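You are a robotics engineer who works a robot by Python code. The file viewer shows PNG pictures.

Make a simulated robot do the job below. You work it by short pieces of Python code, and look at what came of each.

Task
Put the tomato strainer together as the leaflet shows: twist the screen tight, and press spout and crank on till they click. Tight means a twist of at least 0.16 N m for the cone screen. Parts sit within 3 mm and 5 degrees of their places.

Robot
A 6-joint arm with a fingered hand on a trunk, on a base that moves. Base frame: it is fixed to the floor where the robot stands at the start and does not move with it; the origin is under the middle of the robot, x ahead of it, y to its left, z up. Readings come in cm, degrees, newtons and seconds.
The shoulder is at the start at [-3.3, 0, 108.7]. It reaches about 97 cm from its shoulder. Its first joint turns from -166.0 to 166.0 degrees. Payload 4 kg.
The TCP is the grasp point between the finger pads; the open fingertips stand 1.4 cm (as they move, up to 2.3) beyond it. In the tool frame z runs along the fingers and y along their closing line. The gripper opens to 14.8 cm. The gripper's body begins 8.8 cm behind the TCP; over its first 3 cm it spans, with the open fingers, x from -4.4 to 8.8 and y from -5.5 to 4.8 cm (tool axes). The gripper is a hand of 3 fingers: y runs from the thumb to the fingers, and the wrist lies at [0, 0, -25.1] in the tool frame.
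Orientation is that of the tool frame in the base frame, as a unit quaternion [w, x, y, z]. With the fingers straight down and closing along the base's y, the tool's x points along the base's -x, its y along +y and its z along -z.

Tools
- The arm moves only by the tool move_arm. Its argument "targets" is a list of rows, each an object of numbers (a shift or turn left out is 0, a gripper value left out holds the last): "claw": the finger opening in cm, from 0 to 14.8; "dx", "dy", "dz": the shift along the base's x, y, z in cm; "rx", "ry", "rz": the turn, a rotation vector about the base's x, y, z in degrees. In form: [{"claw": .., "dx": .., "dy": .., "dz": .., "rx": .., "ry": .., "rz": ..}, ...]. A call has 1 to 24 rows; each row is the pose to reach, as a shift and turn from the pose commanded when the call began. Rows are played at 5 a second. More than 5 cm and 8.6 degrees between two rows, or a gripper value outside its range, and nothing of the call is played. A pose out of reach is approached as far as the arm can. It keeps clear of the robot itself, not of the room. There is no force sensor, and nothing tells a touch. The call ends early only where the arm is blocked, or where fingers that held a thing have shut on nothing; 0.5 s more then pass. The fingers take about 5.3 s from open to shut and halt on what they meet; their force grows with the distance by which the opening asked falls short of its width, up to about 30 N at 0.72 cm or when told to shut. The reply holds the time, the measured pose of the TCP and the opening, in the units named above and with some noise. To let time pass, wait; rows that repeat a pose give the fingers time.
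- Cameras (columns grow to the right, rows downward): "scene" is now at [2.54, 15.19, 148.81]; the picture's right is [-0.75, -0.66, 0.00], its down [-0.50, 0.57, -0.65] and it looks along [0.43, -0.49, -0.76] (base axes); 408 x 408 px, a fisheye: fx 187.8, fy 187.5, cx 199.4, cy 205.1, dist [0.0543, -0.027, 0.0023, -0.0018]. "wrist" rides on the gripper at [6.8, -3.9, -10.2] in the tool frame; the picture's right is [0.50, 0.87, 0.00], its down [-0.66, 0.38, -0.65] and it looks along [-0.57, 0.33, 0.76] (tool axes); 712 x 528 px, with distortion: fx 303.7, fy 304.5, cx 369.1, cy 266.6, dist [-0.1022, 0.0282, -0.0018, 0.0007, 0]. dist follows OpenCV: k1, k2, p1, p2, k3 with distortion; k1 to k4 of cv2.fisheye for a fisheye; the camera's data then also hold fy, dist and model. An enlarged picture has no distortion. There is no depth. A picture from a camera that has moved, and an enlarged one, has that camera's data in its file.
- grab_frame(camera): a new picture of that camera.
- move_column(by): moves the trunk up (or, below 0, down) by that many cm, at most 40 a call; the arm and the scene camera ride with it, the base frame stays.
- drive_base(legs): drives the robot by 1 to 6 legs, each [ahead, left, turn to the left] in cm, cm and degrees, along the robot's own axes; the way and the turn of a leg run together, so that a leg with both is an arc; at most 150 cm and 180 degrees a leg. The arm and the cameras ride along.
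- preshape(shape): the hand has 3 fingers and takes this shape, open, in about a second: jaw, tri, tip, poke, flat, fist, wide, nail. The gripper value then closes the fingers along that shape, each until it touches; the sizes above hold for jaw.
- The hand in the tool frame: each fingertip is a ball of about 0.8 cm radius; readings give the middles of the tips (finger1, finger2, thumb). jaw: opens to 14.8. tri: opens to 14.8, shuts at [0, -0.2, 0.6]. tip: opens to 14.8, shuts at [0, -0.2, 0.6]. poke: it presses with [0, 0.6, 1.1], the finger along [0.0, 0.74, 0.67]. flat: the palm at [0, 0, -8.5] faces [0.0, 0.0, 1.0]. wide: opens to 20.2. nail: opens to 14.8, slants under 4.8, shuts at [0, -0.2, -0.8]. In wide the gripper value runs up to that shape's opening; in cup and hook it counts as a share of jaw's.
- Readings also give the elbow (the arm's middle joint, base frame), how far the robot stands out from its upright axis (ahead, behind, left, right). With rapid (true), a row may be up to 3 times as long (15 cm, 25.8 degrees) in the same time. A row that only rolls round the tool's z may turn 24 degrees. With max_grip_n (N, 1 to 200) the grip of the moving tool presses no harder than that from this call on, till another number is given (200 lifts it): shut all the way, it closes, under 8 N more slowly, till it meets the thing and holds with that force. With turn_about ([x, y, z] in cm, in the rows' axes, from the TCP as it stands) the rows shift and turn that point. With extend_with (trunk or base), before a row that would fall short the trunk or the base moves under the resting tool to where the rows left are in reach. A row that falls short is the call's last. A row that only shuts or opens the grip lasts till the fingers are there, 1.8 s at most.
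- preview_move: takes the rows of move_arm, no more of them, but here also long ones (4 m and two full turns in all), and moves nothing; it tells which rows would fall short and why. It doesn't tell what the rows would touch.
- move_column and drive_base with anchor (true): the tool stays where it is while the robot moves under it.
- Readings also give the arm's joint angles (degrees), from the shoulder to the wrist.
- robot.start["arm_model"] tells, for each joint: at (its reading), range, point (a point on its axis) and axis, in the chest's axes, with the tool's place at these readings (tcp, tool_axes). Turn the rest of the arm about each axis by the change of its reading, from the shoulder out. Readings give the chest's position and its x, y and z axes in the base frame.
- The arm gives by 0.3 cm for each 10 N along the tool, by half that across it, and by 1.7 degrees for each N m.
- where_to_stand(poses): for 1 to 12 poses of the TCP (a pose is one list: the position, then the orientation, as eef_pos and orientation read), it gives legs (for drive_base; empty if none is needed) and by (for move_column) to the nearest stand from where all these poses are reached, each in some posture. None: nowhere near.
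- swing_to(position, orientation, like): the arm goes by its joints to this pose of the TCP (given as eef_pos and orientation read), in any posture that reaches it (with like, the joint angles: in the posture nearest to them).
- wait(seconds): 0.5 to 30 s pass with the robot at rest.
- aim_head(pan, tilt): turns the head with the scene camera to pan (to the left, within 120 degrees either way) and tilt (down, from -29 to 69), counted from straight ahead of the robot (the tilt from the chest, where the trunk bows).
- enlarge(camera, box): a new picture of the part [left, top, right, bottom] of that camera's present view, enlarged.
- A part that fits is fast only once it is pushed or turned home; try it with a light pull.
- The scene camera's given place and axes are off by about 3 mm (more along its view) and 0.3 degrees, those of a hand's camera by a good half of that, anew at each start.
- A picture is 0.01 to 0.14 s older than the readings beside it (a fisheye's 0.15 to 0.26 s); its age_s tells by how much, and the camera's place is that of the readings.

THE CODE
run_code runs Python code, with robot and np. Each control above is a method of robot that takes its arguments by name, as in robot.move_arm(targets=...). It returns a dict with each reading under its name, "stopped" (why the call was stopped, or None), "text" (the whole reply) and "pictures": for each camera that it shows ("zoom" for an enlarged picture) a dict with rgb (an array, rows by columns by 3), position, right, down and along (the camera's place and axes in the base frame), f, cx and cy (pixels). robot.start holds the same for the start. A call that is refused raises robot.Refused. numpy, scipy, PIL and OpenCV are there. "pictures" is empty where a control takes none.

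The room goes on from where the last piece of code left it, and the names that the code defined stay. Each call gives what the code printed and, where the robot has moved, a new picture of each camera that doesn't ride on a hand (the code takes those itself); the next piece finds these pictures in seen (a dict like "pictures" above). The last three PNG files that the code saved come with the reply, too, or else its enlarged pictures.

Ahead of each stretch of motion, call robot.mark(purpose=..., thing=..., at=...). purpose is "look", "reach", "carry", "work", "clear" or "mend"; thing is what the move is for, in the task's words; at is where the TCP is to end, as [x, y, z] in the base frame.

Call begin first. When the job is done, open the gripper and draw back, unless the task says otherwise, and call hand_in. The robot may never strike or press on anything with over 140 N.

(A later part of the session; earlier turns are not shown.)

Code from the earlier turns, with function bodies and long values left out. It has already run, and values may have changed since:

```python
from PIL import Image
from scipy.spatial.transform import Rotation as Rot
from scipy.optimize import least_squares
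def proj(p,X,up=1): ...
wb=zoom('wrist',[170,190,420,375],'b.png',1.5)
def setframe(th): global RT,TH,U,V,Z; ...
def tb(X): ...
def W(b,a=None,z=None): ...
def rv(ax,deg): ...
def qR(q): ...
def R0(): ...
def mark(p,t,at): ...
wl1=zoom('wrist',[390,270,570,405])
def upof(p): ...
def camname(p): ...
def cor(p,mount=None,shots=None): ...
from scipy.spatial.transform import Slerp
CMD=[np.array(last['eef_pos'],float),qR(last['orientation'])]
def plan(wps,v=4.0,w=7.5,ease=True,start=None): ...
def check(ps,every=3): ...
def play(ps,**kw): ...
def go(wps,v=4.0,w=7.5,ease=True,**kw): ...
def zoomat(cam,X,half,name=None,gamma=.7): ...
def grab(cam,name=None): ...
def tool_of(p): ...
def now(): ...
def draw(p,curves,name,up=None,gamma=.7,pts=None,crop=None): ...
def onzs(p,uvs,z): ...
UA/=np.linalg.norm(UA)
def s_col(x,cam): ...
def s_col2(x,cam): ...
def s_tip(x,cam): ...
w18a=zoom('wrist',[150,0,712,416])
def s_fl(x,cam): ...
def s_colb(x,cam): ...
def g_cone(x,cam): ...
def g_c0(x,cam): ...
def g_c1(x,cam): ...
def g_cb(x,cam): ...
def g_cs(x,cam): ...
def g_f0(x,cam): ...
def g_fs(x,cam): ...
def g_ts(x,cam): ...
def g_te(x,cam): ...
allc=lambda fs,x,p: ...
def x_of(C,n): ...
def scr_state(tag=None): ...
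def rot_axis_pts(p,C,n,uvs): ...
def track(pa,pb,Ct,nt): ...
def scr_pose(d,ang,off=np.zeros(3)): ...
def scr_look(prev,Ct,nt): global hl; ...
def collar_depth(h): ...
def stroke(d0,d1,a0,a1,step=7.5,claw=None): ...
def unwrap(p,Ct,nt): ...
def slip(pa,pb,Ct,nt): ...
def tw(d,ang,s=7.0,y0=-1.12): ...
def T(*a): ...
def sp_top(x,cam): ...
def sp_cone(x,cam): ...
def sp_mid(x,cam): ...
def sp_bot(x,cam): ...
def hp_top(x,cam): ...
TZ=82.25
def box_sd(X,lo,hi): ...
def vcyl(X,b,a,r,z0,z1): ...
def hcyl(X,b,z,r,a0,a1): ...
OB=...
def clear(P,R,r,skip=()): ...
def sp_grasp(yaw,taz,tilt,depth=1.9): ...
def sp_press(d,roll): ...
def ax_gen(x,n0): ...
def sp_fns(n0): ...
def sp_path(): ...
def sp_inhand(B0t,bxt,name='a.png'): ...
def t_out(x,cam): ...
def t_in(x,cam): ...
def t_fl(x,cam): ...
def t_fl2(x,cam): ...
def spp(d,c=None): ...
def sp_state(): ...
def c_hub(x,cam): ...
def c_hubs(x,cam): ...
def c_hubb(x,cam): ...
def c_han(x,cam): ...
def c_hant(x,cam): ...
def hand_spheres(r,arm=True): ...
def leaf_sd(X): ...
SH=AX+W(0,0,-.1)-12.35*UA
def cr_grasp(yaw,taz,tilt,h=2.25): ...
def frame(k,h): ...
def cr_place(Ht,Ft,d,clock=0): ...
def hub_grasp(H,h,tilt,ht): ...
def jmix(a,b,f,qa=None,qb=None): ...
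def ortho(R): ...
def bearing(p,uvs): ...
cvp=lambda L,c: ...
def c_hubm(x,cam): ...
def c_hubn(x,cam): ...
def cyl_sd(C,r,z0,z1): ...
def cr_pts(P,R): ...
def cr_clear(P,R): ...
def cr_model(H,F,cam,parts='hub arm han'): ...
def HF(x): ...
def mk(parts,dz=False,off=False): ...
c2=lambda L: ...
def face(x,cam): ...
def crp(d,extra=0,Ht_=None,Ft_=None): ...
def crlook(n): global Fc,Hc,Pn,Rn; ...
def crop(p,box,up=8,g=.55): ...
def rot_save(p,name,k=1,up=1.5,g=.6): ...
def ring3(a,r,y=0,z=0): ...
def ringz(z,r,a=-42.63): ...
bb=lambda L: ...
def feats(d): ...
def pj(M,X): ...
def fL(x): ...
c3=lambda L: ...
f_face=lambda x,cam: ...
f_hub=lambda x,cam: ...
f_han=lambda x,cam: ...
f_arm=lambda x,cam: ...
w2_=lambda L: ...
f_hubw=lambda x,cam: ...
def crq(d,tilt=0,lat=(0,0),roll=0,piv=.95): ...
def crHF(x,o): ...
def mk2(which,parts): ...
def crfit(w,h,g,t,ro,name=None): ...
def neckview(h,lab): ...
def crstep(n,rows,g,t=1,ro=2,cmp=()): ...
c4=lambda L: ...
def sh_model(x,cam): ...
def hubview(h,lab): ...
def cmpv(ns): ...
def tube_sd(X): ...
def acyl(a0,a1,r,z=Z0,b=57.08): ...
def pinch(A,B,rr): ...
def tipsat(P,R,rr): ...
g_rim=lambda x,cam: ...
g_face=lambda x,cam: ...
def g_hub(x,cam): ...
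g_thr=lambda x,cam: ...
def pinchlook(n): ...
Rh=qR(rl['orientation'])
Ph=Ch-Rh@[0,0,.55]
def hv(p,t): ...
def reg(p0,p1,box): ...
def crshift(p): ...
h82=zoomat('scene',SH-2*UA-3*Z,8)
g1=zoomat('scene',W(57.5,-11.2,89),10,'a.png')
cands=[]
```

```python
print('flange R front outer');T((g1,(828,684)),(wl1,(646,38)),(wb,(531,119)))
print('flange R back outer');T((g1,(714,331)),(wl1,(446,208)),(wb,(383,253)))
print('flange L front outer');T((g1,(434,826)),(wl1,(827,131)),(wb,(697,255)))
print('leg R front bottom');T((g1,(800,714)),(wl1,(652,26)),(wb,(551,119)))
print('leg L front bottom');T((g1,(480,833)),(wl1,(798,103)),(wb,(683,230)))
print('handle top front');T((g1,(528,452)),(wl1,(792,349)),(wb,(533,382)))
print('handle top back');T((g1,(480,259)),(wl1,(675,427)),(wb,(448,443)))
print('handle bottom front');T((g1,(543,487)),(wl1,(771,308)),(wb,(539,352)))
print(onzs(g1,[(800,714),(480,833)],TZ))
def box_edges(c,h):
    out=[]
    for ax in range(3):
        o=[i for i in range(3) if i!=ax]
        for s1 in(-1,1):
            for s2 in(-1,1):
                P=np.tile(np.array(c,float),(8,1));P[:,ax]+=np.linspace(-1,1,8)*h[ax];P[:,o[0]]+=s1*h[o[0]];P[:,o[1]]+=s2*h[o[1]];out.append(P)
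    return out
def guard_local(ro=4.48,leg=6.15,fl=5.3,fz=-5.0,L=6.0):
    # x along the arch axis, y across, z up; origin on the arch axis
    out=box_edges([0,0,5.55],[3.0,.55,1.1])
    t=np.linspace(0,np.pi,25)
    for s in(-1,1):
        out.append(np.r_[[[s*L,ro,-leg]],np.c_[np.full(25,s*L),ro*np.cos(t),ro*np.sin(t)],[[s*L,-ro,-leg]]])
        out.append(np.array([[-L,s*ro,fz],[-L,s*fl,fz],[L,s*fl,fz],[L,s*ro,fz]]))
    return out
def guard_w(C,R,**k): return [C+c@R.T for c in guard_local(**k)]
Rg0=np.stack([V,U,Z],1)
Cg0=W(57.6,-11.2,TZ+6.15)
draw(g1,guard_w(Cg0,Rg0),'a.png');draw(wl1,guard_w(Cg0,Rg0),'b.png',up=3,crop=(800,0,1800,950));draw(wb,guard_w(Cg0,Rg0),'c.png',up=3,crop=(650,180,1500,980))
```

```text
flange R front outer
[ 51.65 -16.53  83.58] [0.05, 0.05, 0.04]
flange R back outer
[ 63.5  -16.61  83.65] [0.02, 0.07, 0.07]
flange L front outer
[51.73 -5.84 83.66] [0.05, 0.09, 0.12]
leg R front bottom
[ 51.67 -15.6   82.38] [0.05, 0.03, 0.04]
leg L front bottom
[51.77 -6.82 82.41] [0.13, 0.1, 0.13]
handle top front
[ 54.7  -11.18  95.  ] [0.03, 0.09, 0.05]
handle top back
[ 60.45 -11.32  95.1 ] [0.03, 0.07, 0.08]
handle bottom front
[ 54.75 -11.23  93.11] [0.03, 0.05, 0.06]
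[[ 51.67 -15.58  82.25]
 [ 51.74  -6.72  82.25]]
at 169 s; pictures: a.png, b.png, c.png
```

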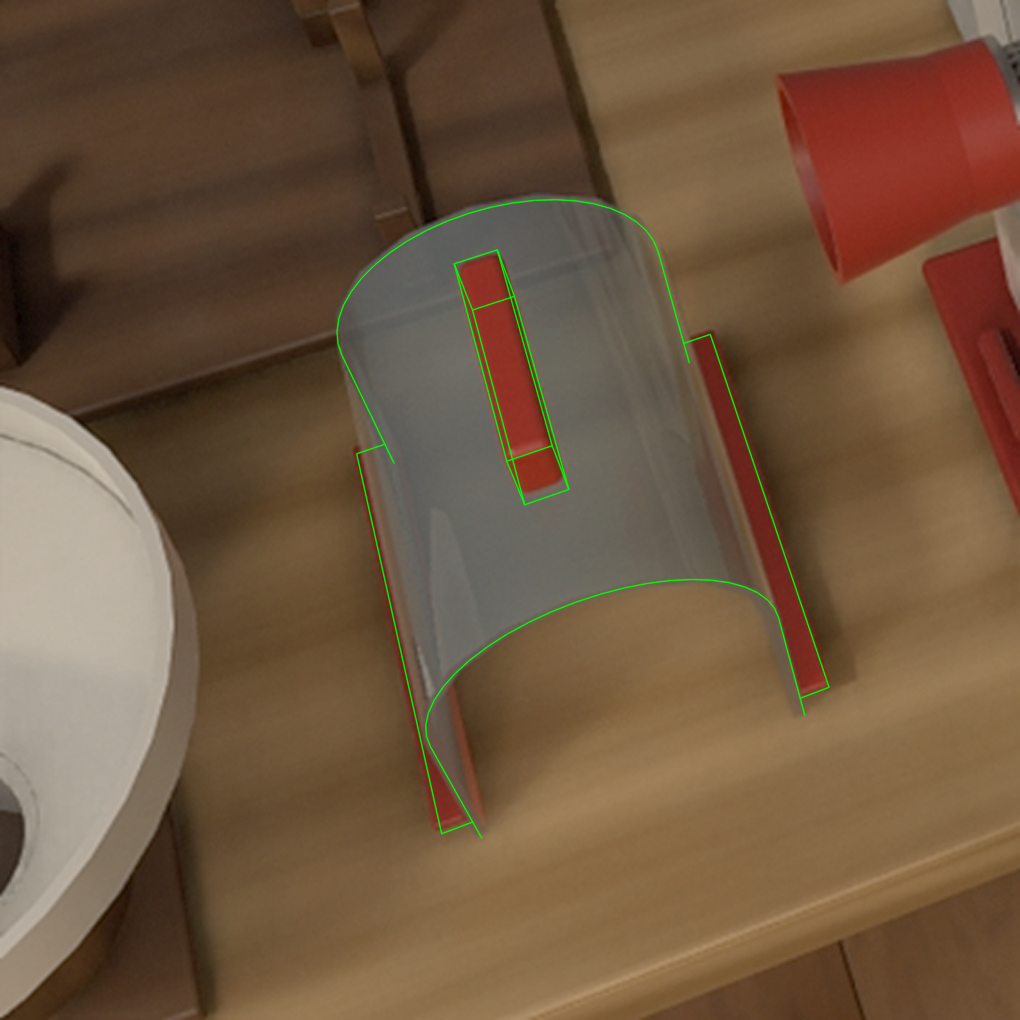

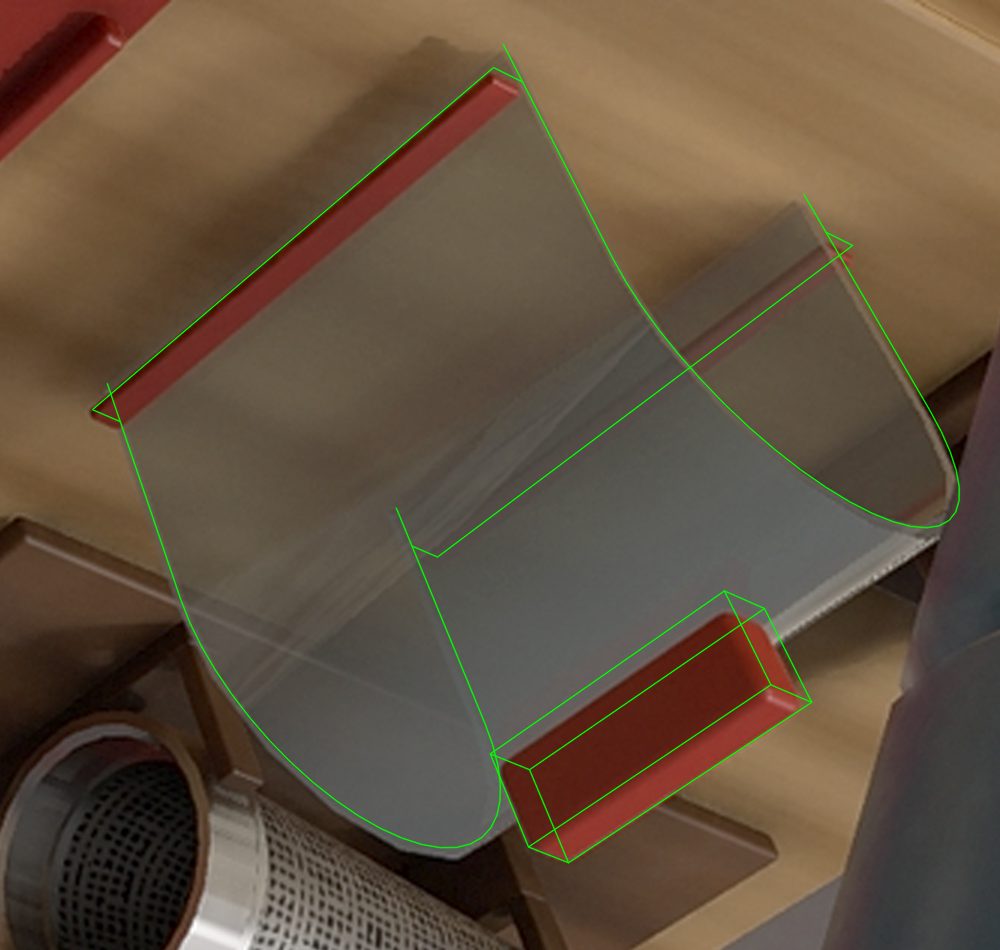

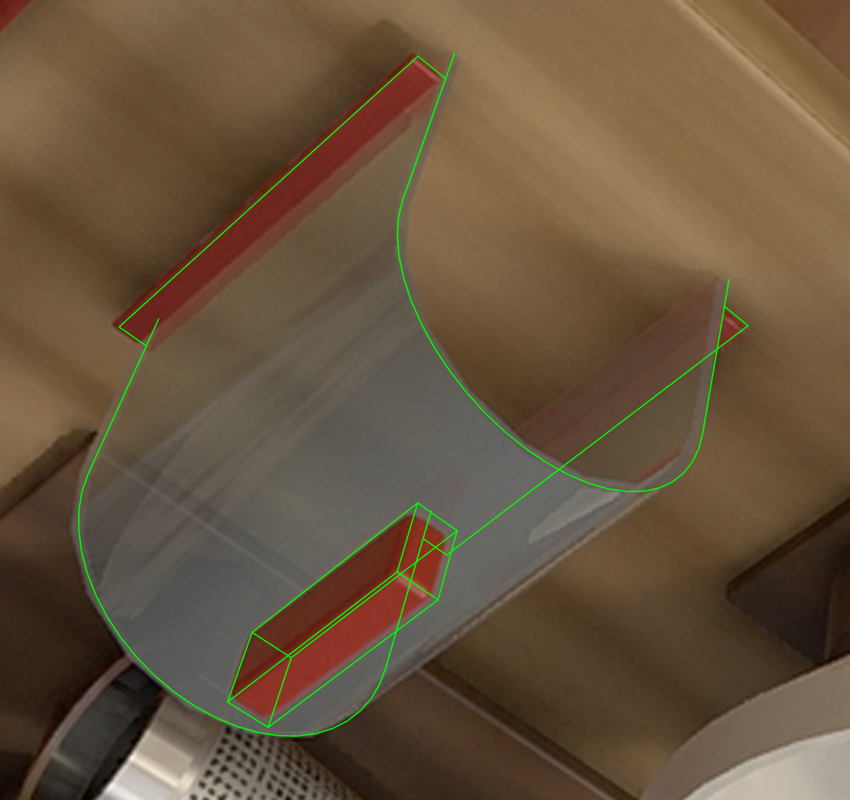

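```python
Cg0=W(57.6,-11.23,88.47);Rg0=rv(Z,-.5)@np.stack([V,U,Z],1)
Rgp=rv(Z,89.5)@R0();Pgp=W(57.6-.1,-11.23,94.5)+.4*Rgp[:,1]
print(tb(Pgp),tb(Rgp[:,1]))
sl=Slerp([0,1],Rot.from_matrix(np.array([Rh,Rgp])));S=lambda f:sl(f).as_matrix()
ps0=[(Ph-.3*UA,Rh,2.8),(Ph-.3*UA+.01*Z,Rh,3.4),(Ph-.6*UA,Rh,4.6)]
wps=[(Ph-1.4*UA+.3*Z,S(.05),4.6,.9),(W(57.1,-52.4,100.6),S(.16),4.6,2),(W(57.3,-50.5,106.5),S(.4),4.6,3),(W(57.5,-43,109.8),S(.6),4.6),(W(57.5,-27,108),S(.85),4.6),(W(57.5,-14,103),S(.99),4.6),(Pgp+4.2*Z,Rgp,4.6,2.5)]
ps1=plan(wps,v=4,w=7.5,start=(ps0[-1][0],Rh))
ps=ps0+ps1
check(ps,3)
for i,(P,R,c) in enumerate(ps):
    w=min(2.0+.5*(i+1),c)
    print(i,tb(P).round(1),round(w,1),clear(P,R,w/2+.8))
```

```text
[ 57.503 -10.83   94.5  ] [0.009 1.    0.   ]
0 [ 57.  -50.8  98.3] [  46.   51.    0.   80.   55.  111. -112.] 0.0 True wrist [ 54.5 -75.3 103.2]
3 [ 57.  -51.6  98.4] [  46.   50.    0.   78.   53.  111. -112.] 0.0 True wrist [ 54.9 -75.9 104.2]
6 [ 57.2 -52.  102.9] [  44.   40.    0.   77.   43.  106. -114.] 0.0 True wrist [ 57.6 -73.6 115.7]
9 [ 57.4 -47.6 108.6] [  37.   24.    0.   83.   33.   96. -114.] 0.0 True wrist [ 59.3 -63.7 127.7]
12 [ 57.5 -36.8 109.4] [  20.    9.    0.   96.   24.   80. -106.] 0.0 True wrist [ 59.4 -46.8 132.3]
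15 [ 57.5 -25.2 107.6] [ -3.   4.   0. 103.  11.  66. -86.] 0.0 True wrist [ 58.6 -29.7 132.3]
18 [ 57.5 -14.4 103.3] [-23.  10.   0. 102.  -3.  59. -65.] 0.0 True wrist [ 57.7 -15.  128.4]
21 [ 57.5 -10.8  98.7] [-28.  16.   0. 103.  -5.  53. -60.] 0.0 True wrist [ 57.5 -10.8 123.8]
0 [ 57.  -50.8  98.3] 2.5 (-0.14, 'hub')
1 [ 57.  -50.8  98.3] 3.0 (0.11, 'hub')
2 [ 57.  -51.1  98.3] 3.5 (0.35, 'hub')
3 [ 57.  -51.6  98.4] 4.0 (0.66, 'hub')
4 [ 57.  -52.2  99.2] 4.5 (0.92, 'hub')
5 [ 57.1 -52.4 100.9] 4.6 (1.15, 'hub')
6 [ 57.2 -52.  102.9] 4.6 (1.55, 'hub')
7 [ 57.2 -51.3 105. ] 4.6 (2.77, 'hub')
8 [ 57.3 -50.2 106.8] 4.6 (3.42, 'body')
9 [ 57.4 -47.6 108.6] 4.6 (3.01, 'neck')
10 [ 57.5 -44.  109.7] 4.6 (1.99, 'body')
11 [ 57.5 -40.5 109.7] 4.6 (2.15, 'body')
12 [ 57.5 -36.8 109.4] 4.6 (2.03, 'body')
13 [ 57.5 -32.8 108.9] 4.6 (3.71, 'body')
14 [ 57.5 -29.  108.3] 4.6 (4.7, 'screen')
15 [ 57.5 -25.2 107.6] 4.6 (4.86, 'screen')
16 [ 57.5 -21.2 106.5] 4.6 (4.19, 'screen')
17 [ 57.5 -17.3 105. ] 4.6 (2.45, 'spout')
18 [ 57.5 -14.4 103.3] 4.6 (1.66, 'spout')
19 [ 57.5 -12.5 101.6] 4.6 (2.52, 'spout')
20 [ 57.5 -11.2  99.6] 4.6 (2.56, 'spout')
21 [ 57.5 -10.8  98.7] 4.6 (2.31, 'spout')
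at 169 s; pictures: none, as the robot has not moved
```

```python
wps[5]=(W(57.5,-14,103.8),S(.99),4.6)
ps1=plan(wps,v=4,w=7.5,start=(ps0[-1][0],Rh));ps=ps0+ps1
print([clear(Pgp+d*Z,Rgp,3.1,skip=('guard',)) for d in (3,2,1,0)],len(ps))
mark('clear','crank',ps[7][0]);r=play(ps[:8])
if not r['stopped']:
    mark('reach','splash guard',Pgp);r=play(ps[8:])
now();w83=zoomat('wrist',W(57.6,-11.2,92),9)
draw(w83,guard_w(Cg0,Rg0,fz=-4.85),'a.png')
h83=zoomat('scene',SH-2*UA-3*Z,8,'b.png')
```

```text
[(1.71, 'spout'), (1.54, 'spout'), (1.54, 'spout'), (1.54, 'spout')] 22
t 171.3 stopped None tcp(b,a,z) [ 57.36 -51.39 105.13] rot [ 48.5 -26.2  58.8] w 4.5 q [42.4, 34.8, 0.0, 77.9, 39.2, 103.2, -114.5]
  tips [[2.64, 1.59, 0.56], [-2.73, 1.53, 0.55], [0.01, -3.14, 0.56]] base [5.7, -35.87, -19.0] chest [0.03, -33.47, 109.22]
  err [ 0.11 -0.14 -0.01] [-0.21  0.15  0.18]
t 174.6 stopped None tcp(b,a,z) [ 57.63 -10.72  98.64] rot [-0.3 -0.1 89.4] w 4.5 q [-28.0, 15.8, 0.0, 102.8, -5.6, 53.2, -59.0]
  tips [[2.64, 1.59, 0.56], [-2.73, 1.53, 0.55], [0.01, -3.14, 0.56]] base [5.7, -35.88, -19.0] chest [0.01, -33.46, 109.22]
  err [ 0.13  0.11 -0.06] [-0.08 -0.24 -0.11]
  cam-tcp [ 57.58 -10.67  98.66] err [ 0.08  0.16 -0.04] [ 0.1  -0.25 -0.12]
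at 175 s; pictures: scene, a.png, b.png
```

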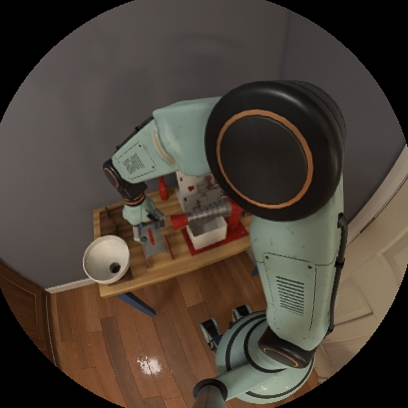

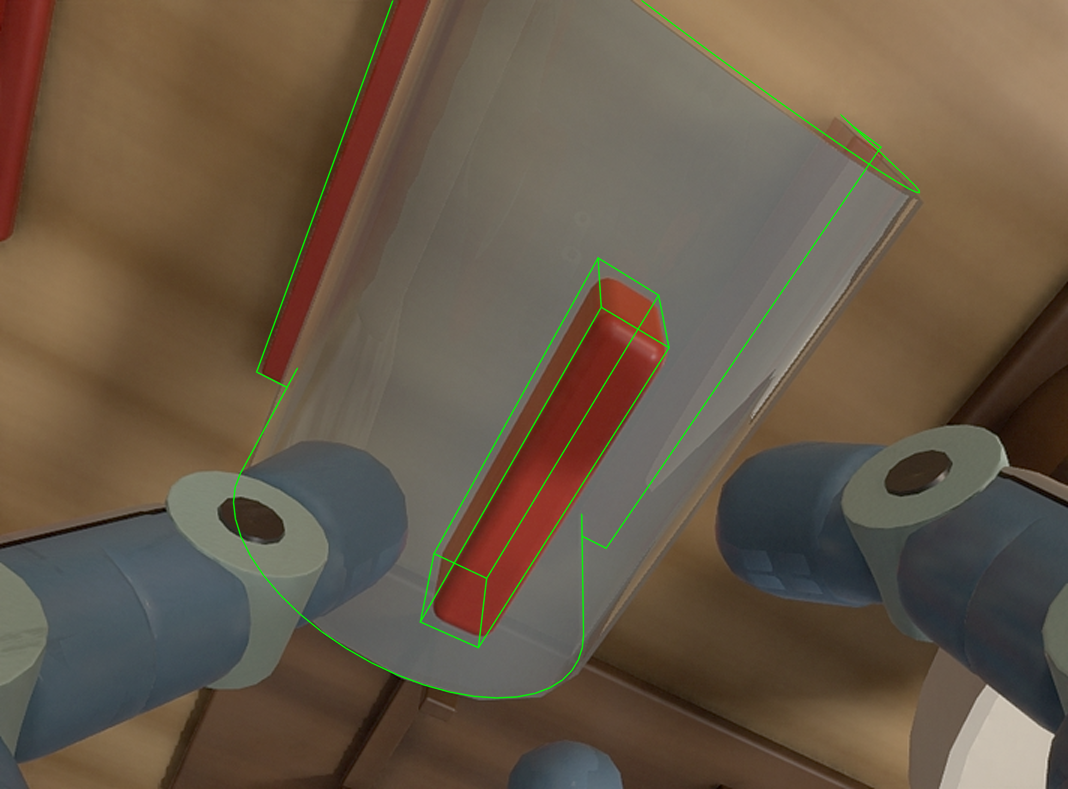

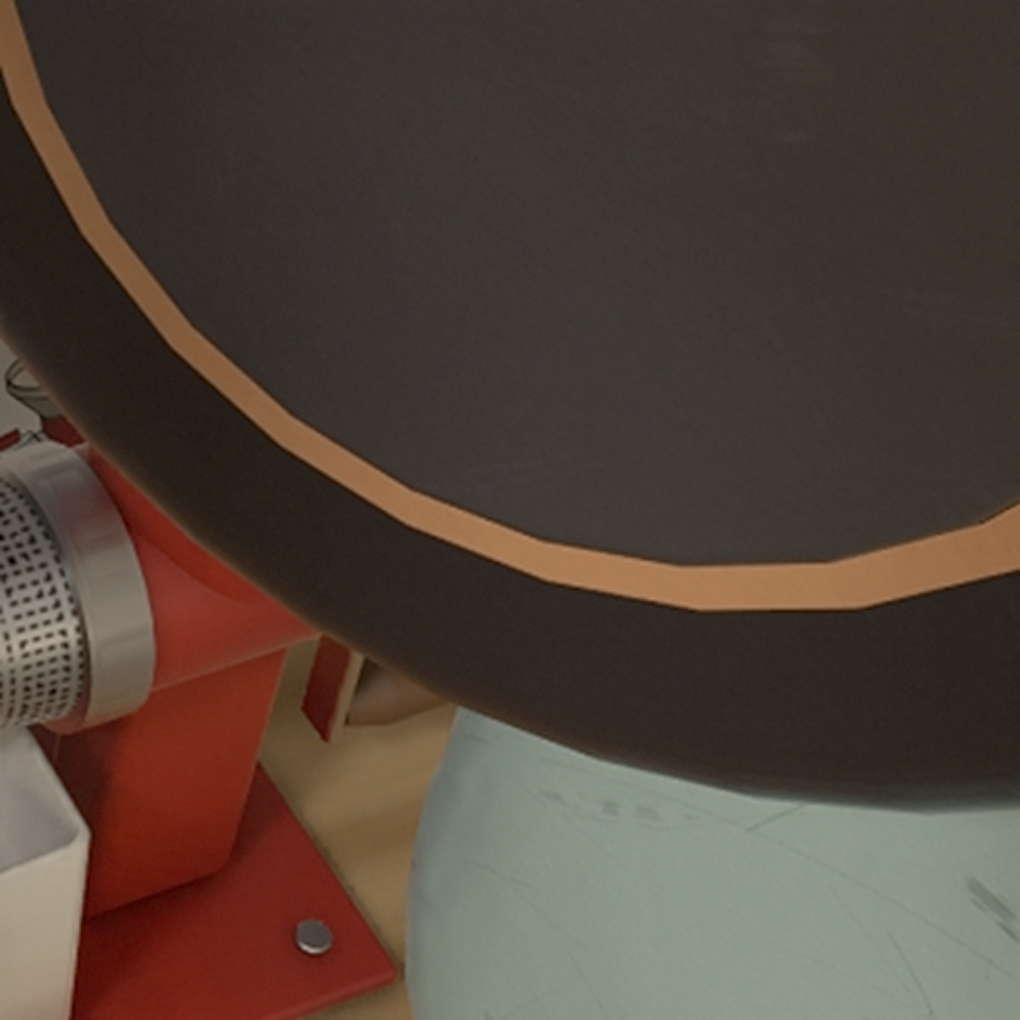

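```python
Pgp=W(57.58,-10.93,94.5)
mark('reach','splash guard',Pgp)
ps=[(Pgp+2.8*Z,Rgp,4.2),(Pgp+1.1*Z,Rgp,3.8),(Pgp+.2*Z,Rgp,3.3),(Pgp,Rgp,2.9),(Pgp,Rgp,0.)]
r=play(ps,max_grip_n=9)
Pn,Rn=now();w84=grab('wrist');draw(w84,guard_w(Cg0,Rg0,fz=-4.85),'a.png')
g84=zoomat('scene',W(57.5,-11.2,89),10);draw(g84,guard_w(Cg0,Rg0,fz=-4.85),'b.png')
```

```text
t 176.6 stopped None tcp(b,a,z) [ 57.74 -10.93  94.48] rot [-0.  -0.3 89.5] w 2.27 q [-27.3, 19.4, 0.0, 104.8, -5.9, 47.6, -59.0]
  tips [[1.06, 0.74, 0.25], [-0.99, 0.78, 0.29], [-0.05, -1.75, 0.36]] base [5.7, -35.88, -19.0] chest [0.02, -33.46, 109.23]
  err [ 0.16 -0.   -0.02] [ 0.15 -0.21 -0.  ]
  cam-tcp [ 57.8  -10.93  94.75] err [0.22 0.   0.25] [-0.04 -0.33 -0.06]
at 177 s; pictures: scene, a.png, b.png
```

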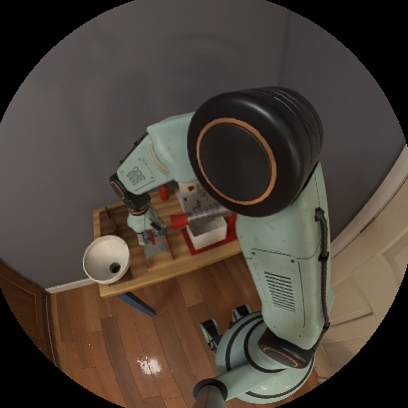

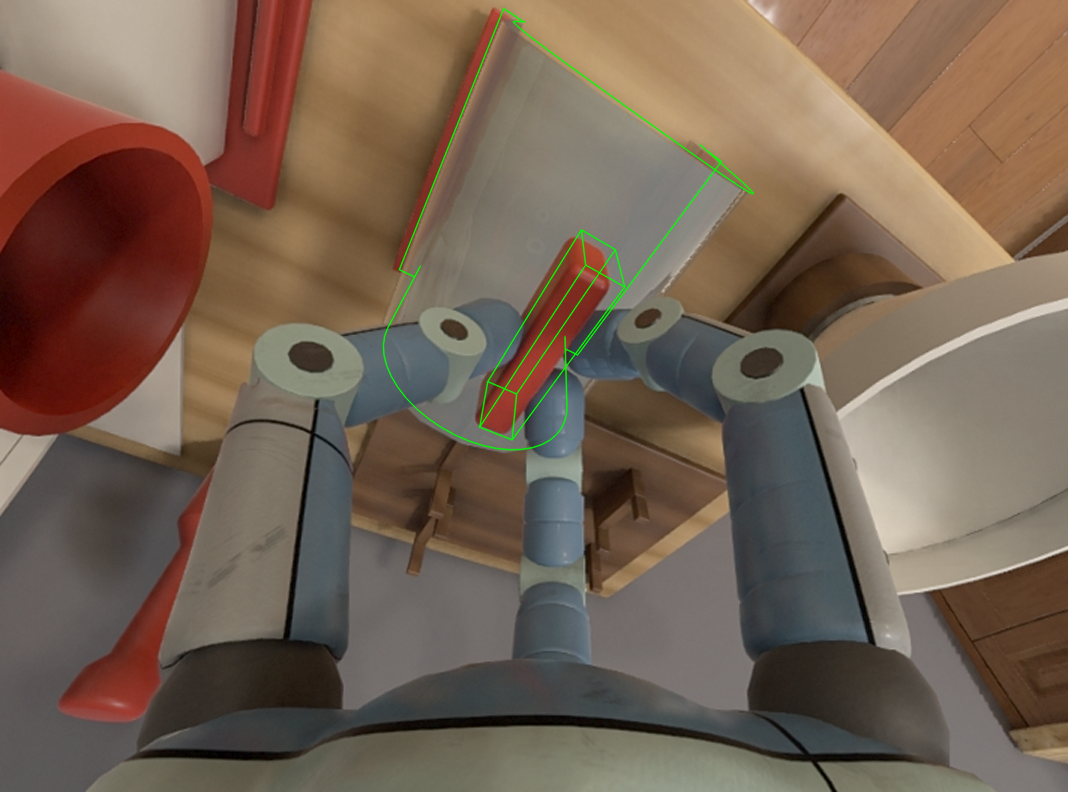

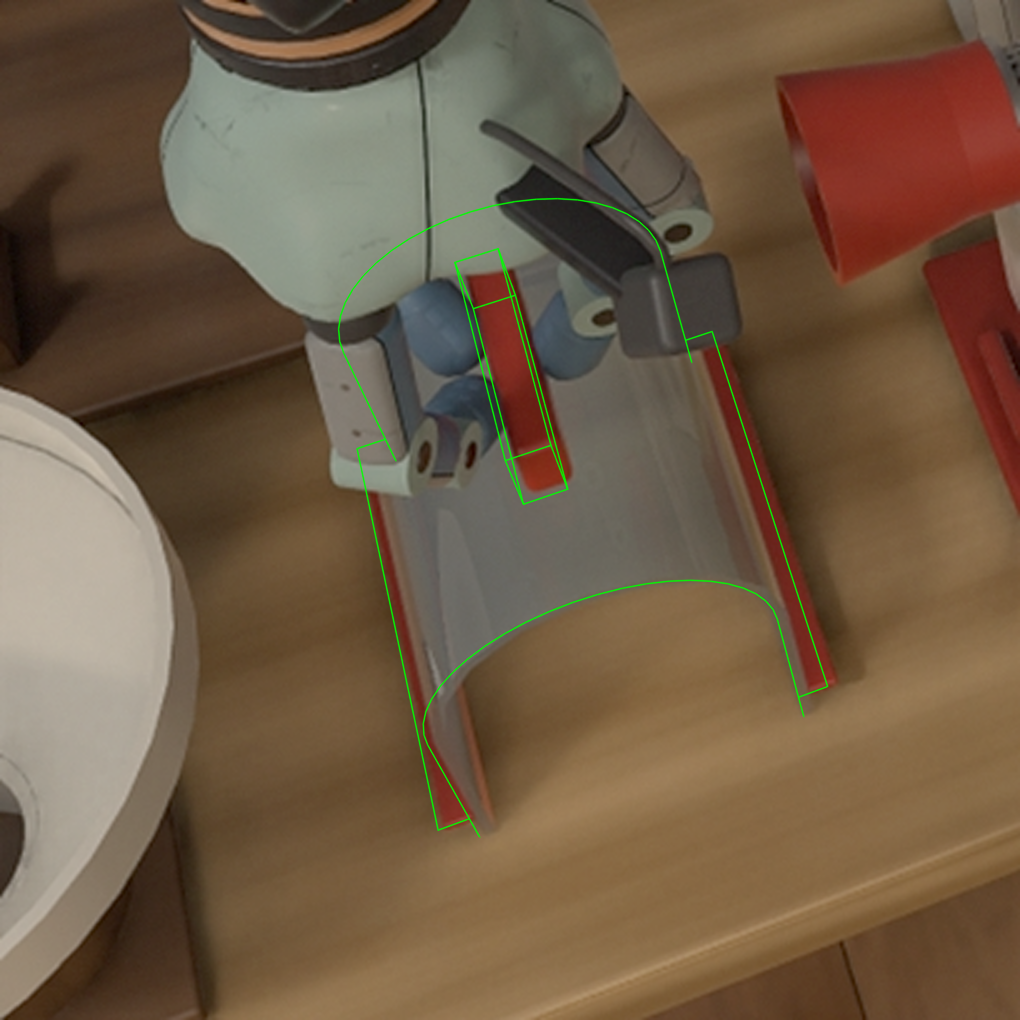

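```python
Rgs=rv(Z,-.23)@R0();Pgs=W(57.67,-31.33,104.25)
sl=Slerp([0,1],Rot.from_matrix(np.array([Rgp,Rgs])));S=lambda f:sl(f).as_matrix()
wps=[(Pgp+2*Z,Rgp,None,1.3),(Pgp+13*Z+.3*U,S(.03),None,3.5),(W(57.6,-11.3,114.6),S(.3),None,3.5),(W(57.6,-21,117),S(.7),None,3.5),(W(57.65,-30.3,115.6),S(.98),None,3),(Pgs+9*Z,Rgs,None,2)]
ps=plan(wps,v=3.5,w=8)
check(ps,3)
gl=Rgp.T@(W(57.62,-11.43,88.47)-W(57.7,-10.93,94.52));gR=Rgp.T@Rg0;print(gl.round(2))
t=np.linspace(0,np.pi,13);prof=np.r_[[[4.48,z] for z in np.linspace(-6.2,0,7)],np.c_[4.4*np.cos(t),4.4*np.sin(t)],[[-4.48,z] for z in np.linspace(-6.2,0,7)],[[5.35,-4.9],[-5.35,-4.9]]]
GP=np.array([[x,y,z] for x in np.linspace(-6,6,13) for y,z in prof])
for i,(P,R,c) in enumerate(ps):
    X=tb(P+(gl+GP@gR.T)@R.T);d={k:round(float(f(X).min()),1) for k,f in OB.items() if k not in('guard','table')};k=min(d,key=d.get);print(i,tb(P).round(1),k,d[k])
```

```text
0 [ 57.6 -10.9  95. ] [-27.  19.   0. 105.  -6.  48. -59.] 0.0 True wrist [ 57.6 -10.9 120.1]
3 [ 57.6 -10.7 103.1] [-28.  13.   0.  99.  -5.  60. -58.] 0.0 True wrist [ 57.6 -10.7 128.2]
6 [ 57.6 -10.9 112.3] [-29.   9.   0.  90.  -5.  74. -44.] 0.0 True wrist [ 57.6 -10.9 137.4]
9 [ 57.6 -13.5 115.9] [-26.   6.   0.  87.  -4.  79. -23.] 0.0 True wrist [ 57.6 -13.5 141. ]
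12 [ 57.6 -21.2 117. ] [-16.   2.   0.  90.  -3.  79. -10.] 0.0 True wrist [ 57.6 -21.2 142.1]
15 [ 57.6 -30.1 115.7] [-3. -0.  0. 95. -1. 77. -0.] 0.0 True wrist [ 57.6 -30.1 140.8]
17 [ 57.7 -31.3 113.2] [-1.  0.  0. 98. -0. 73.  1.] 0.0 True wrist [ 57.7 -31.3 138.4]
[ 0.08 -0.5   6.05]
0 [ 57.6 -10.9  95. ] hopper 4.8
1 [ 57.6 -10.9  96.5] hopper 4.4
2 [ 57.6 -10.9  99.2] spout 3.8
3 [ 57.6 -10.7 103.1] hopper 3.0
4 [ 57.6 -10.6 106.8] spout 2.7
5 [ 57.6 -10.7 109.6] spout 2.2
6 [ 57.6 -10.9 112.3] spout 2.1
7 [ 57.6 -11.2 114.2] spout 2.4
8 [ 57.6 -11.8 115.2] spout 2.5
9 [ 57.6 -13.5 115.9] spout 2.9
10 [ 57.6 -15.9 116.5] spout 3.7
11 [ 57.6 -18.6 116.9] screen 3.9
12 [ 57.6 -21.2 117. ] screen 4.2
13 [ 57.6 -24.3 116.8] screen 3.6
14 [ 57.6 -27.7 116.4] screen 3.6
15 [ 57.6 -30.1 115.7] screen 3.3
16 [ 57.7 -31.1 114.2] screen 2.1
17 [ 57.7 -31.3 113.2] screen 1.4
at 177 s; pictures: none, as the robot has not moved
```

```python
mark('carry','splash guard',Pgs)
r=play(ps)
Pn,Rn=now();w85=grab('wrist');g85=zoomat('scene',W(57.3,-31.3,100),12)
def gnow(p):
    P,R=tool_of(p) if camname(p)=='wrist' else (CMD[0]+.12*V,CMD[1]);return P+R@gl,R@gR
draw(w85,guard_w(*gnow(w85),fz=-4.85),'a.png');draw(g85,guard_w(*gnow(g85),fz=-4.85),'b.png')
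```

```text
t 180.7 stopped None tcp(b,a,z) [ 57.8  -31.39 113.2 ] rot [-0.1 -0.1  0. ] w 2.07 q [-1.3, 0.3, 0.0, 97.8, -0.3, 72.4, 0.9]
  tips [[1.13, 0.6, 0.3], [-1.02, 0.58, 0.3], [0.03, -1.72, 0.55]] base [5.7, -35.88, -19.0] chest [0.03, -33.46, 109.23]
  err [ 0.13 -0.06 -0.05] [-0.07 -0.09  0.25]
  cam-tcp [ 57.8  -31.35 113.29] err [ 0.13 -0.02  0.04] [-0.13 -0.18  0.21]
at 181 s; pictures: scene, a.png, b.png
```

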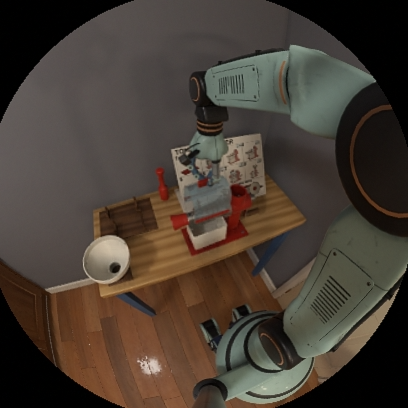

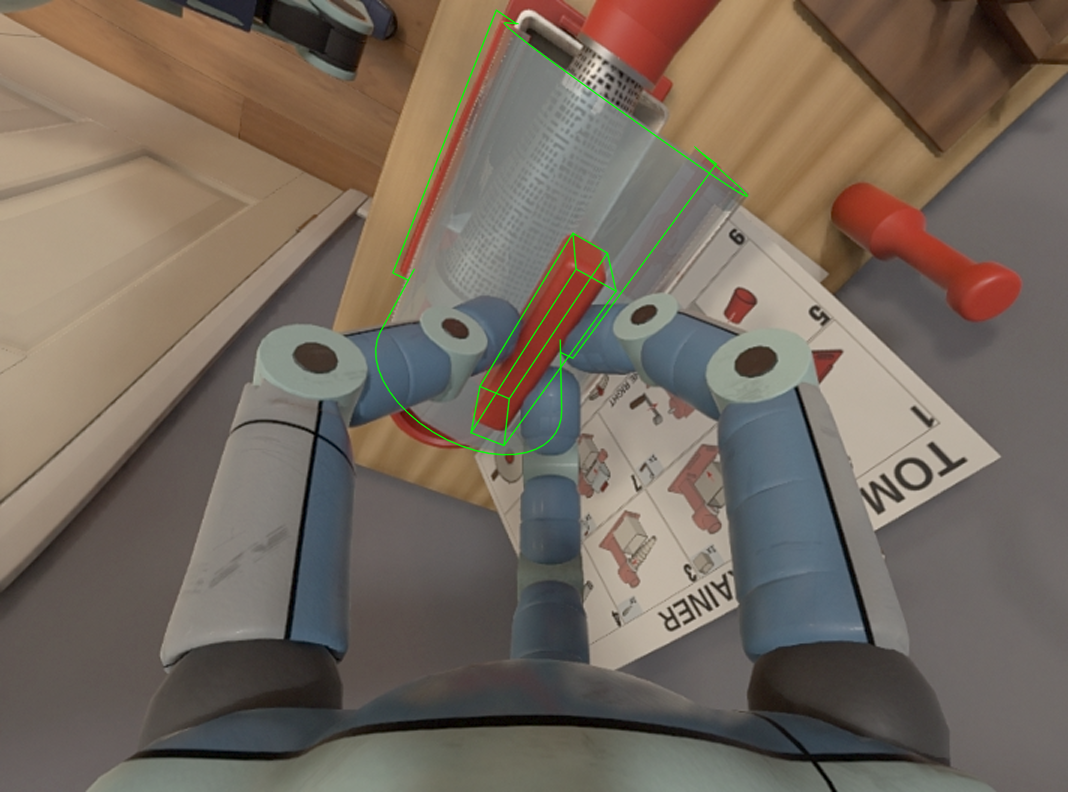

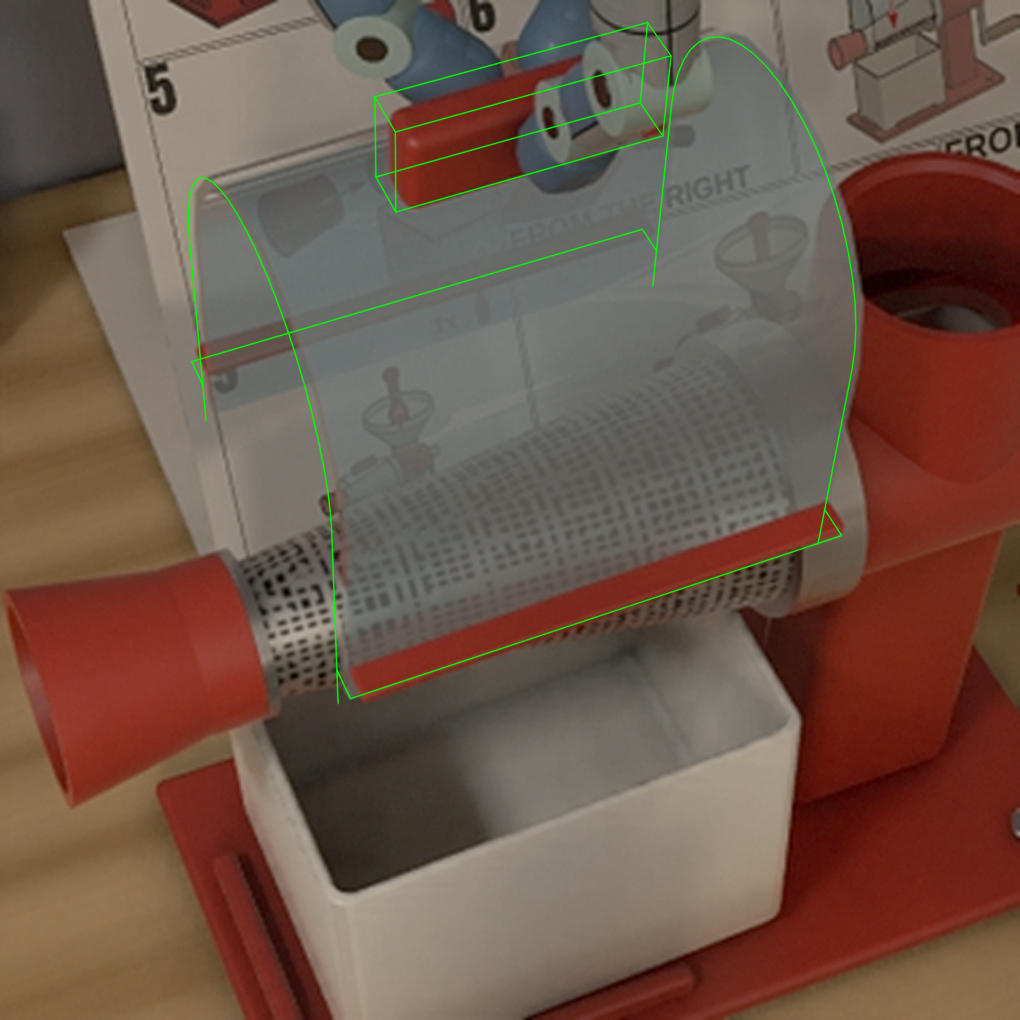

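```python
Pgs=W(57.6,-31.25,104.25)
mark('carry','splash guard',Pgs)
r=go([(Pgs+1.9*Z,Rgs,None,2.0)])
Pn,Rn=now();w86=grab('wrist');g86=zoomat('scene',W(57.3,-31.3,97),10)
w86z=zoomat('wrist',W(57.3,-26.5,93.5),7.5)
draw(w86z,[],'a.png');draw(g86,[],'b.png',up=3);draw(w86,[],'c.png')
```

```text
t 182.0 stopped None tcp(b,a,z) [ 57.64 -31.14 106.12] rot [-0.1 -0.1  0. ] w 2.07 q [-1.7, 3.2, 0.0, 106.1, -0.4, 61.2, 1.3]
  tips [[1.13, 0.6, 0.3], [-1.02, 0.58, 0.3], [0.03, -1.72, 0.55]] base [5.7, -35.88, -19.0] chest [0.03, -33.45, 109.23]
  err [ 0.04  0.11 -0.03] [-0.07 -0.09  0.25]
  cam-tcp [ 57.8  -31.29 106.12] err [ 0.2  -0.04 -0.03] [-0.25 -0.09  0.29]
at 182 s; pictures: scene, a.png, b.png, c.png
```

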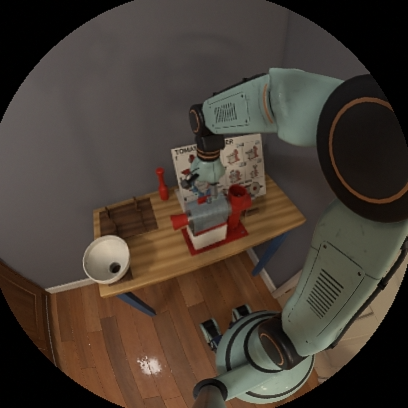

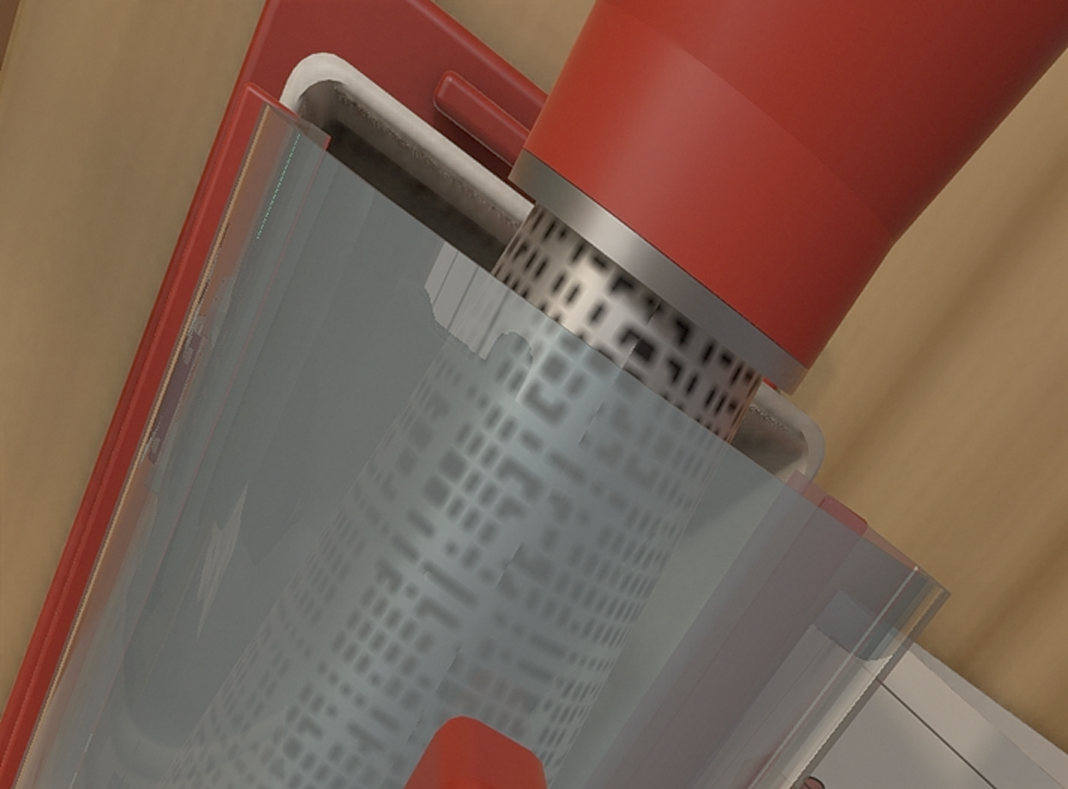

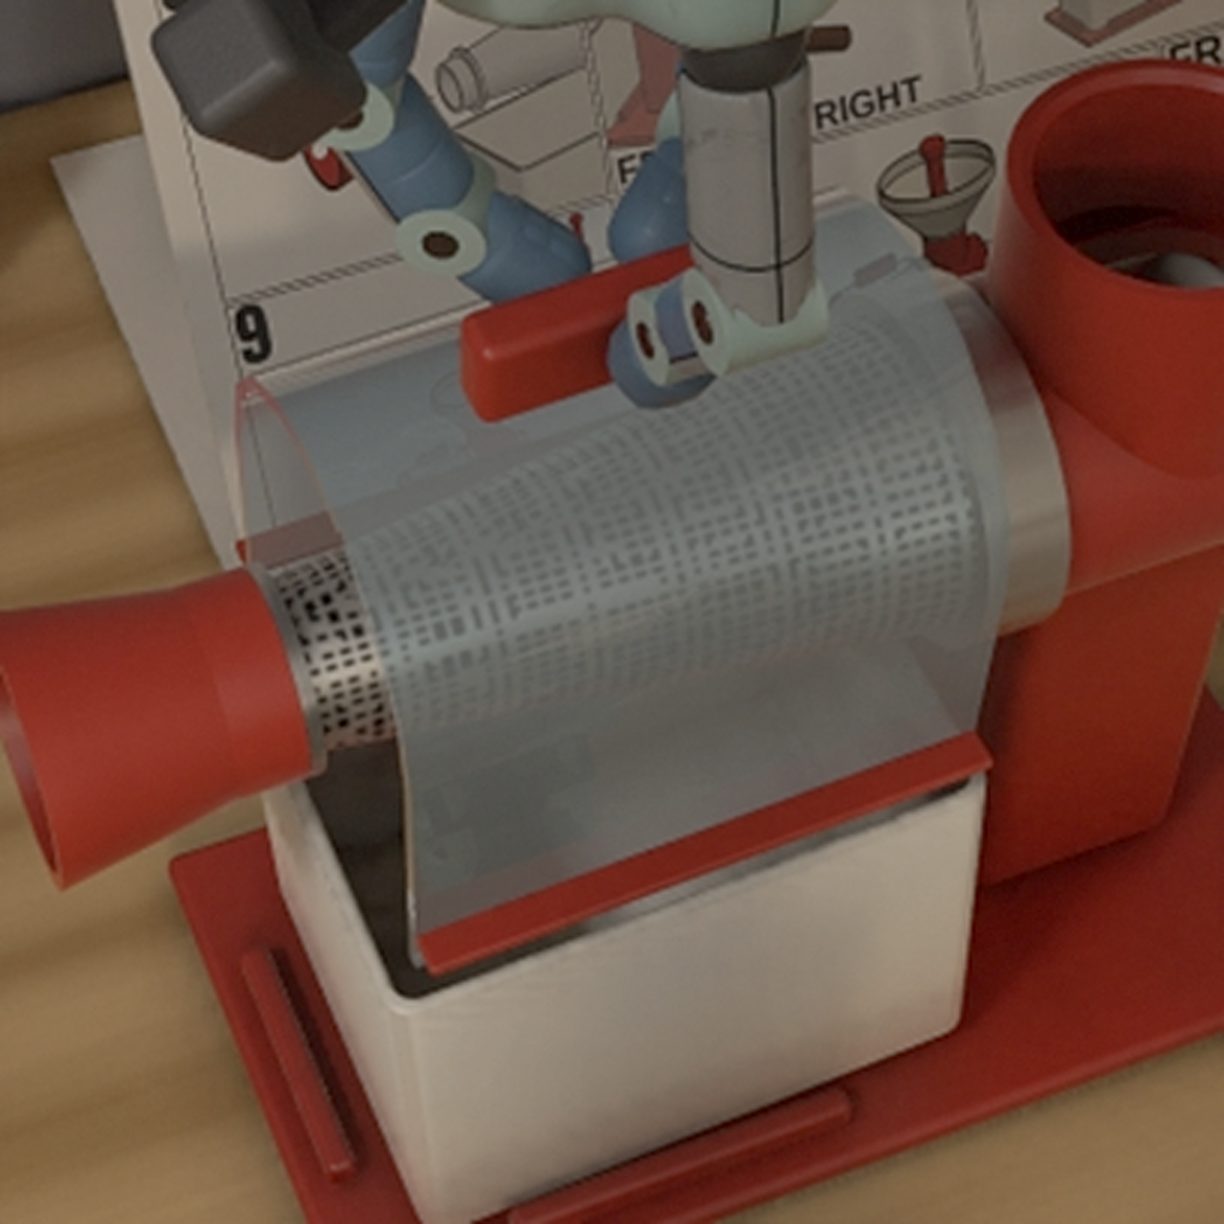

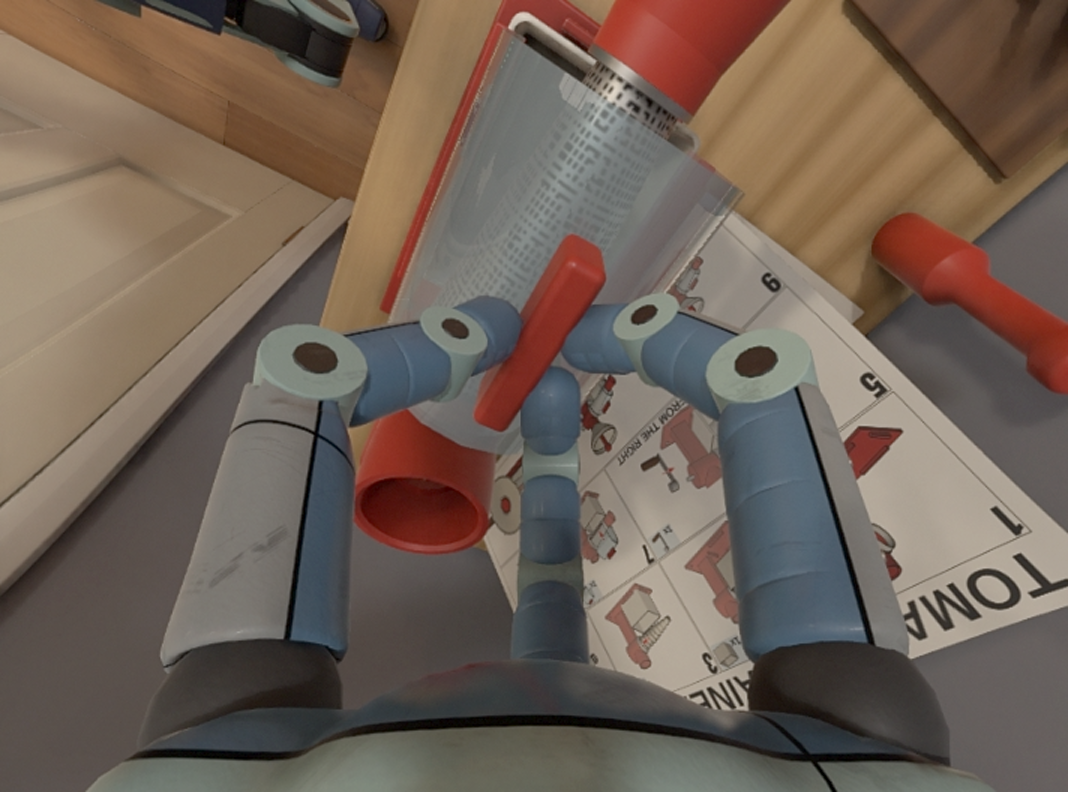

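```python
k=2.5/3
obs=[(w86z,(249,85),(6,-5.35,-4.85)),(w86z,(330,138),(6,-4.28,-6.2)),(w86z,(797,473),(6,4.28,-6.2)),(w86z,(867,520),(6,5.35,-4.85)),
     (g86,(431*k,968*k),(6,-5.35,-4.85)),(g86,(993*k,761*k),(-6,-5.35,-4.85)),(g86,(417*k,936*k),(6,-4.5,-4.85)),(g86,(975*k,730*k),(-6,-4.5,-4.85)),(g86,(236*k,543*k),(6,5.35,-4.85)),
     (g86,(487*k,350*k),(2.9,-.42,6.55)),(w86z,(950,593),(6,0,4.55))]
# local axes here: x=+U (left), y=+V (back), z up
def gp(x,p): return W(x[0],x[1],x[2])+Rot.from_rotvec(np.radians(x[3]*V+x[4]*U+x[5]*Z)).as_matrix()@(p[0]*U+p[1]*V+p[2]*Z)
def f(x): return np.concatenate([(proj(cor(p),gp(x,q),upof(p))[0]-uv)*(1 if i<10 else 0) for i,(p,uv,q) in enumerate(obs)])
s=least_squares(f,[57.3,-31.3,100.1,0,0,0],loss='soft_l1',f_scale=2);print(s.x.round(2),s.fun.round(1));xg=s.x
for q in [(6,-4.48,-6.2),(-6,-4.48,-6.2),(6,4.48,-6.2),(-6,4.48,-6.2)]: print(q,tb(gp(xg,q)).round(2))
print('tub in wrist: left inner',onzs(w86z,[(350,90),(520,222),(760,398),(795,426)],93.05).tolist())
print('left outer',onzs(w86z,[(345,60),(530,203),(765,385),(810,418)],93.05).tolist())
print('front inner/outer',onzs(w86z,[(298,108),(281,102)],93.05).tolist(),'back inner/outer',onzs(w86z,[(806,463),(820,468)],93.05).tolist())
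print('scene: front inner',onzs(g86,[(440*k,990*k),(700*k,890*k),(960*k,792*k)],93.05).tolist(),'left inner',onzs(g86,[(385*k,975*k),(310*k,795*k)],93.05).tolist())
print('legs in wrist',onzs(w86z,[(330,138),(797,473)],93.9).tolist(),onzs(w86z,[(249,85),(867,520)],95.25).tolist())
print('flange in scene',onzs(g86,[(431*k,968*k),(993*k,761*k),(236*k,543*k)],95.25).tolist())
```

```text
[ 57.47 -31.5   99.7   -0.45  -1.87   0.67] [ 0.9 -0.2 -0.1 -1.4  0.  -1.6  1.3  7.1  3.   0.4  0.7  0.4  0.6 -3.2 -1.1 -1.5  2.8  4.3  0.1  0.9 -0.  -0. ]
(6, -4.48, -6.2) [ 53.13 -25.6   93.31]
(-6, -4.48, -6.2) [ 53.27 -37.6   93.41]
(6, 4.48, -6.2) [ 62.08 -25.49  93.6 ]
(-6, 4.48, -6.2) [ 62.22 -37.49  93.7 ]
tub in wrist: left inner [[53.33, -25.02, 93.05], [56.24, -25.06, 93.05], [60.84, -25.01, 93.05], [61.6, -25.03, 93.05]]
left outer [[53.12, -24.77, 93.05], [56.24, -24.8, 93.05], [60.79, -24.83, 93.05], [61.73, -24.82, 93.05]]
front inner/outer [[52.78, -25.56, 93.05], [52.54, -25.62, 93.05]] back inner/outer [[62.12, -25.35, 93.05], [62.37, -25.29, 93.05]]
scene: front inner [[52.62, -25.85, 93.05], [52.78, -31.47, 93.05], [52.9, -37.33, 93.05]] left inner [[53.33, -24.98, 93.05], [57.83, -25.08, 93.05]]
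legs in wrist [[53.36, -25.58, 93.9], [61.8, -25.5, 93.9]] [[52.26, -25.58, 95.25], [62.71, -25.4, 95.25]]
flange in scene [[51.9, -25.41, 95.25], [52.08, -37.36, 95.25], [62.86, -25.4, 95.25]]
at 182 s; pictures: none, as the robot has not moved
```

```python
Rgs=rv(Z,.5)@Rgs;Pgs=W(57.5,-30.98,104.4)
mark('carry','splash guard',Pgs)
r=play([(Pgs+1.6*Z,Rgs,None),(Pgs+1.2*Z,Rgs,None),(Pgs+.7*Z,Rgs,None),(Pgs+.25*Z,Rgs,None),(Pgs,Rgs,None)])
Pn,Rn=now();w87=grab('wrist');g87=zoomat('scene',W(57.3,-31.3,97),10)
w87z=zoomat('wrist',W(57.3,-26.5,93.5),7.5)
draw(w87z,[],'a.png');draw(g87,[],'b.png',up=3)
Image.fromarray(np.dstack([draw(w86,[],None).mean(2),draw(w87,[],None).mean(2),draw(w87,[],None).mean(2)]).astype(np.uint8)).save('c.png')
```

```text
t 183.3 stopped None tcp(b,a,z) [ 57.55 -30.99 105.08] rot [-0.  -0.3  0.4] w 2.27 q [-1.9, 4.0, 0.0, 107.2, -0.5, 59.4, 1.1]
  tips [[1.0, 0.68, 0.29], [-0.83, 0.68, 0.27], [0.06, -1.56, 0.46]] base [5.69, -35.88, -19.0] chest [-0.07, -33.46, 109.21]
  err [ 0.05 -0.01  0.68] [-0.04 -0.25  0.16]
  cam-tcp [ 57.54 -30.95 105.15] err [0.04 0.03 0.75] [-0.19 -0.18  0.24]
at 183 s; pictures: scene, a.png, b.png, c.png
```

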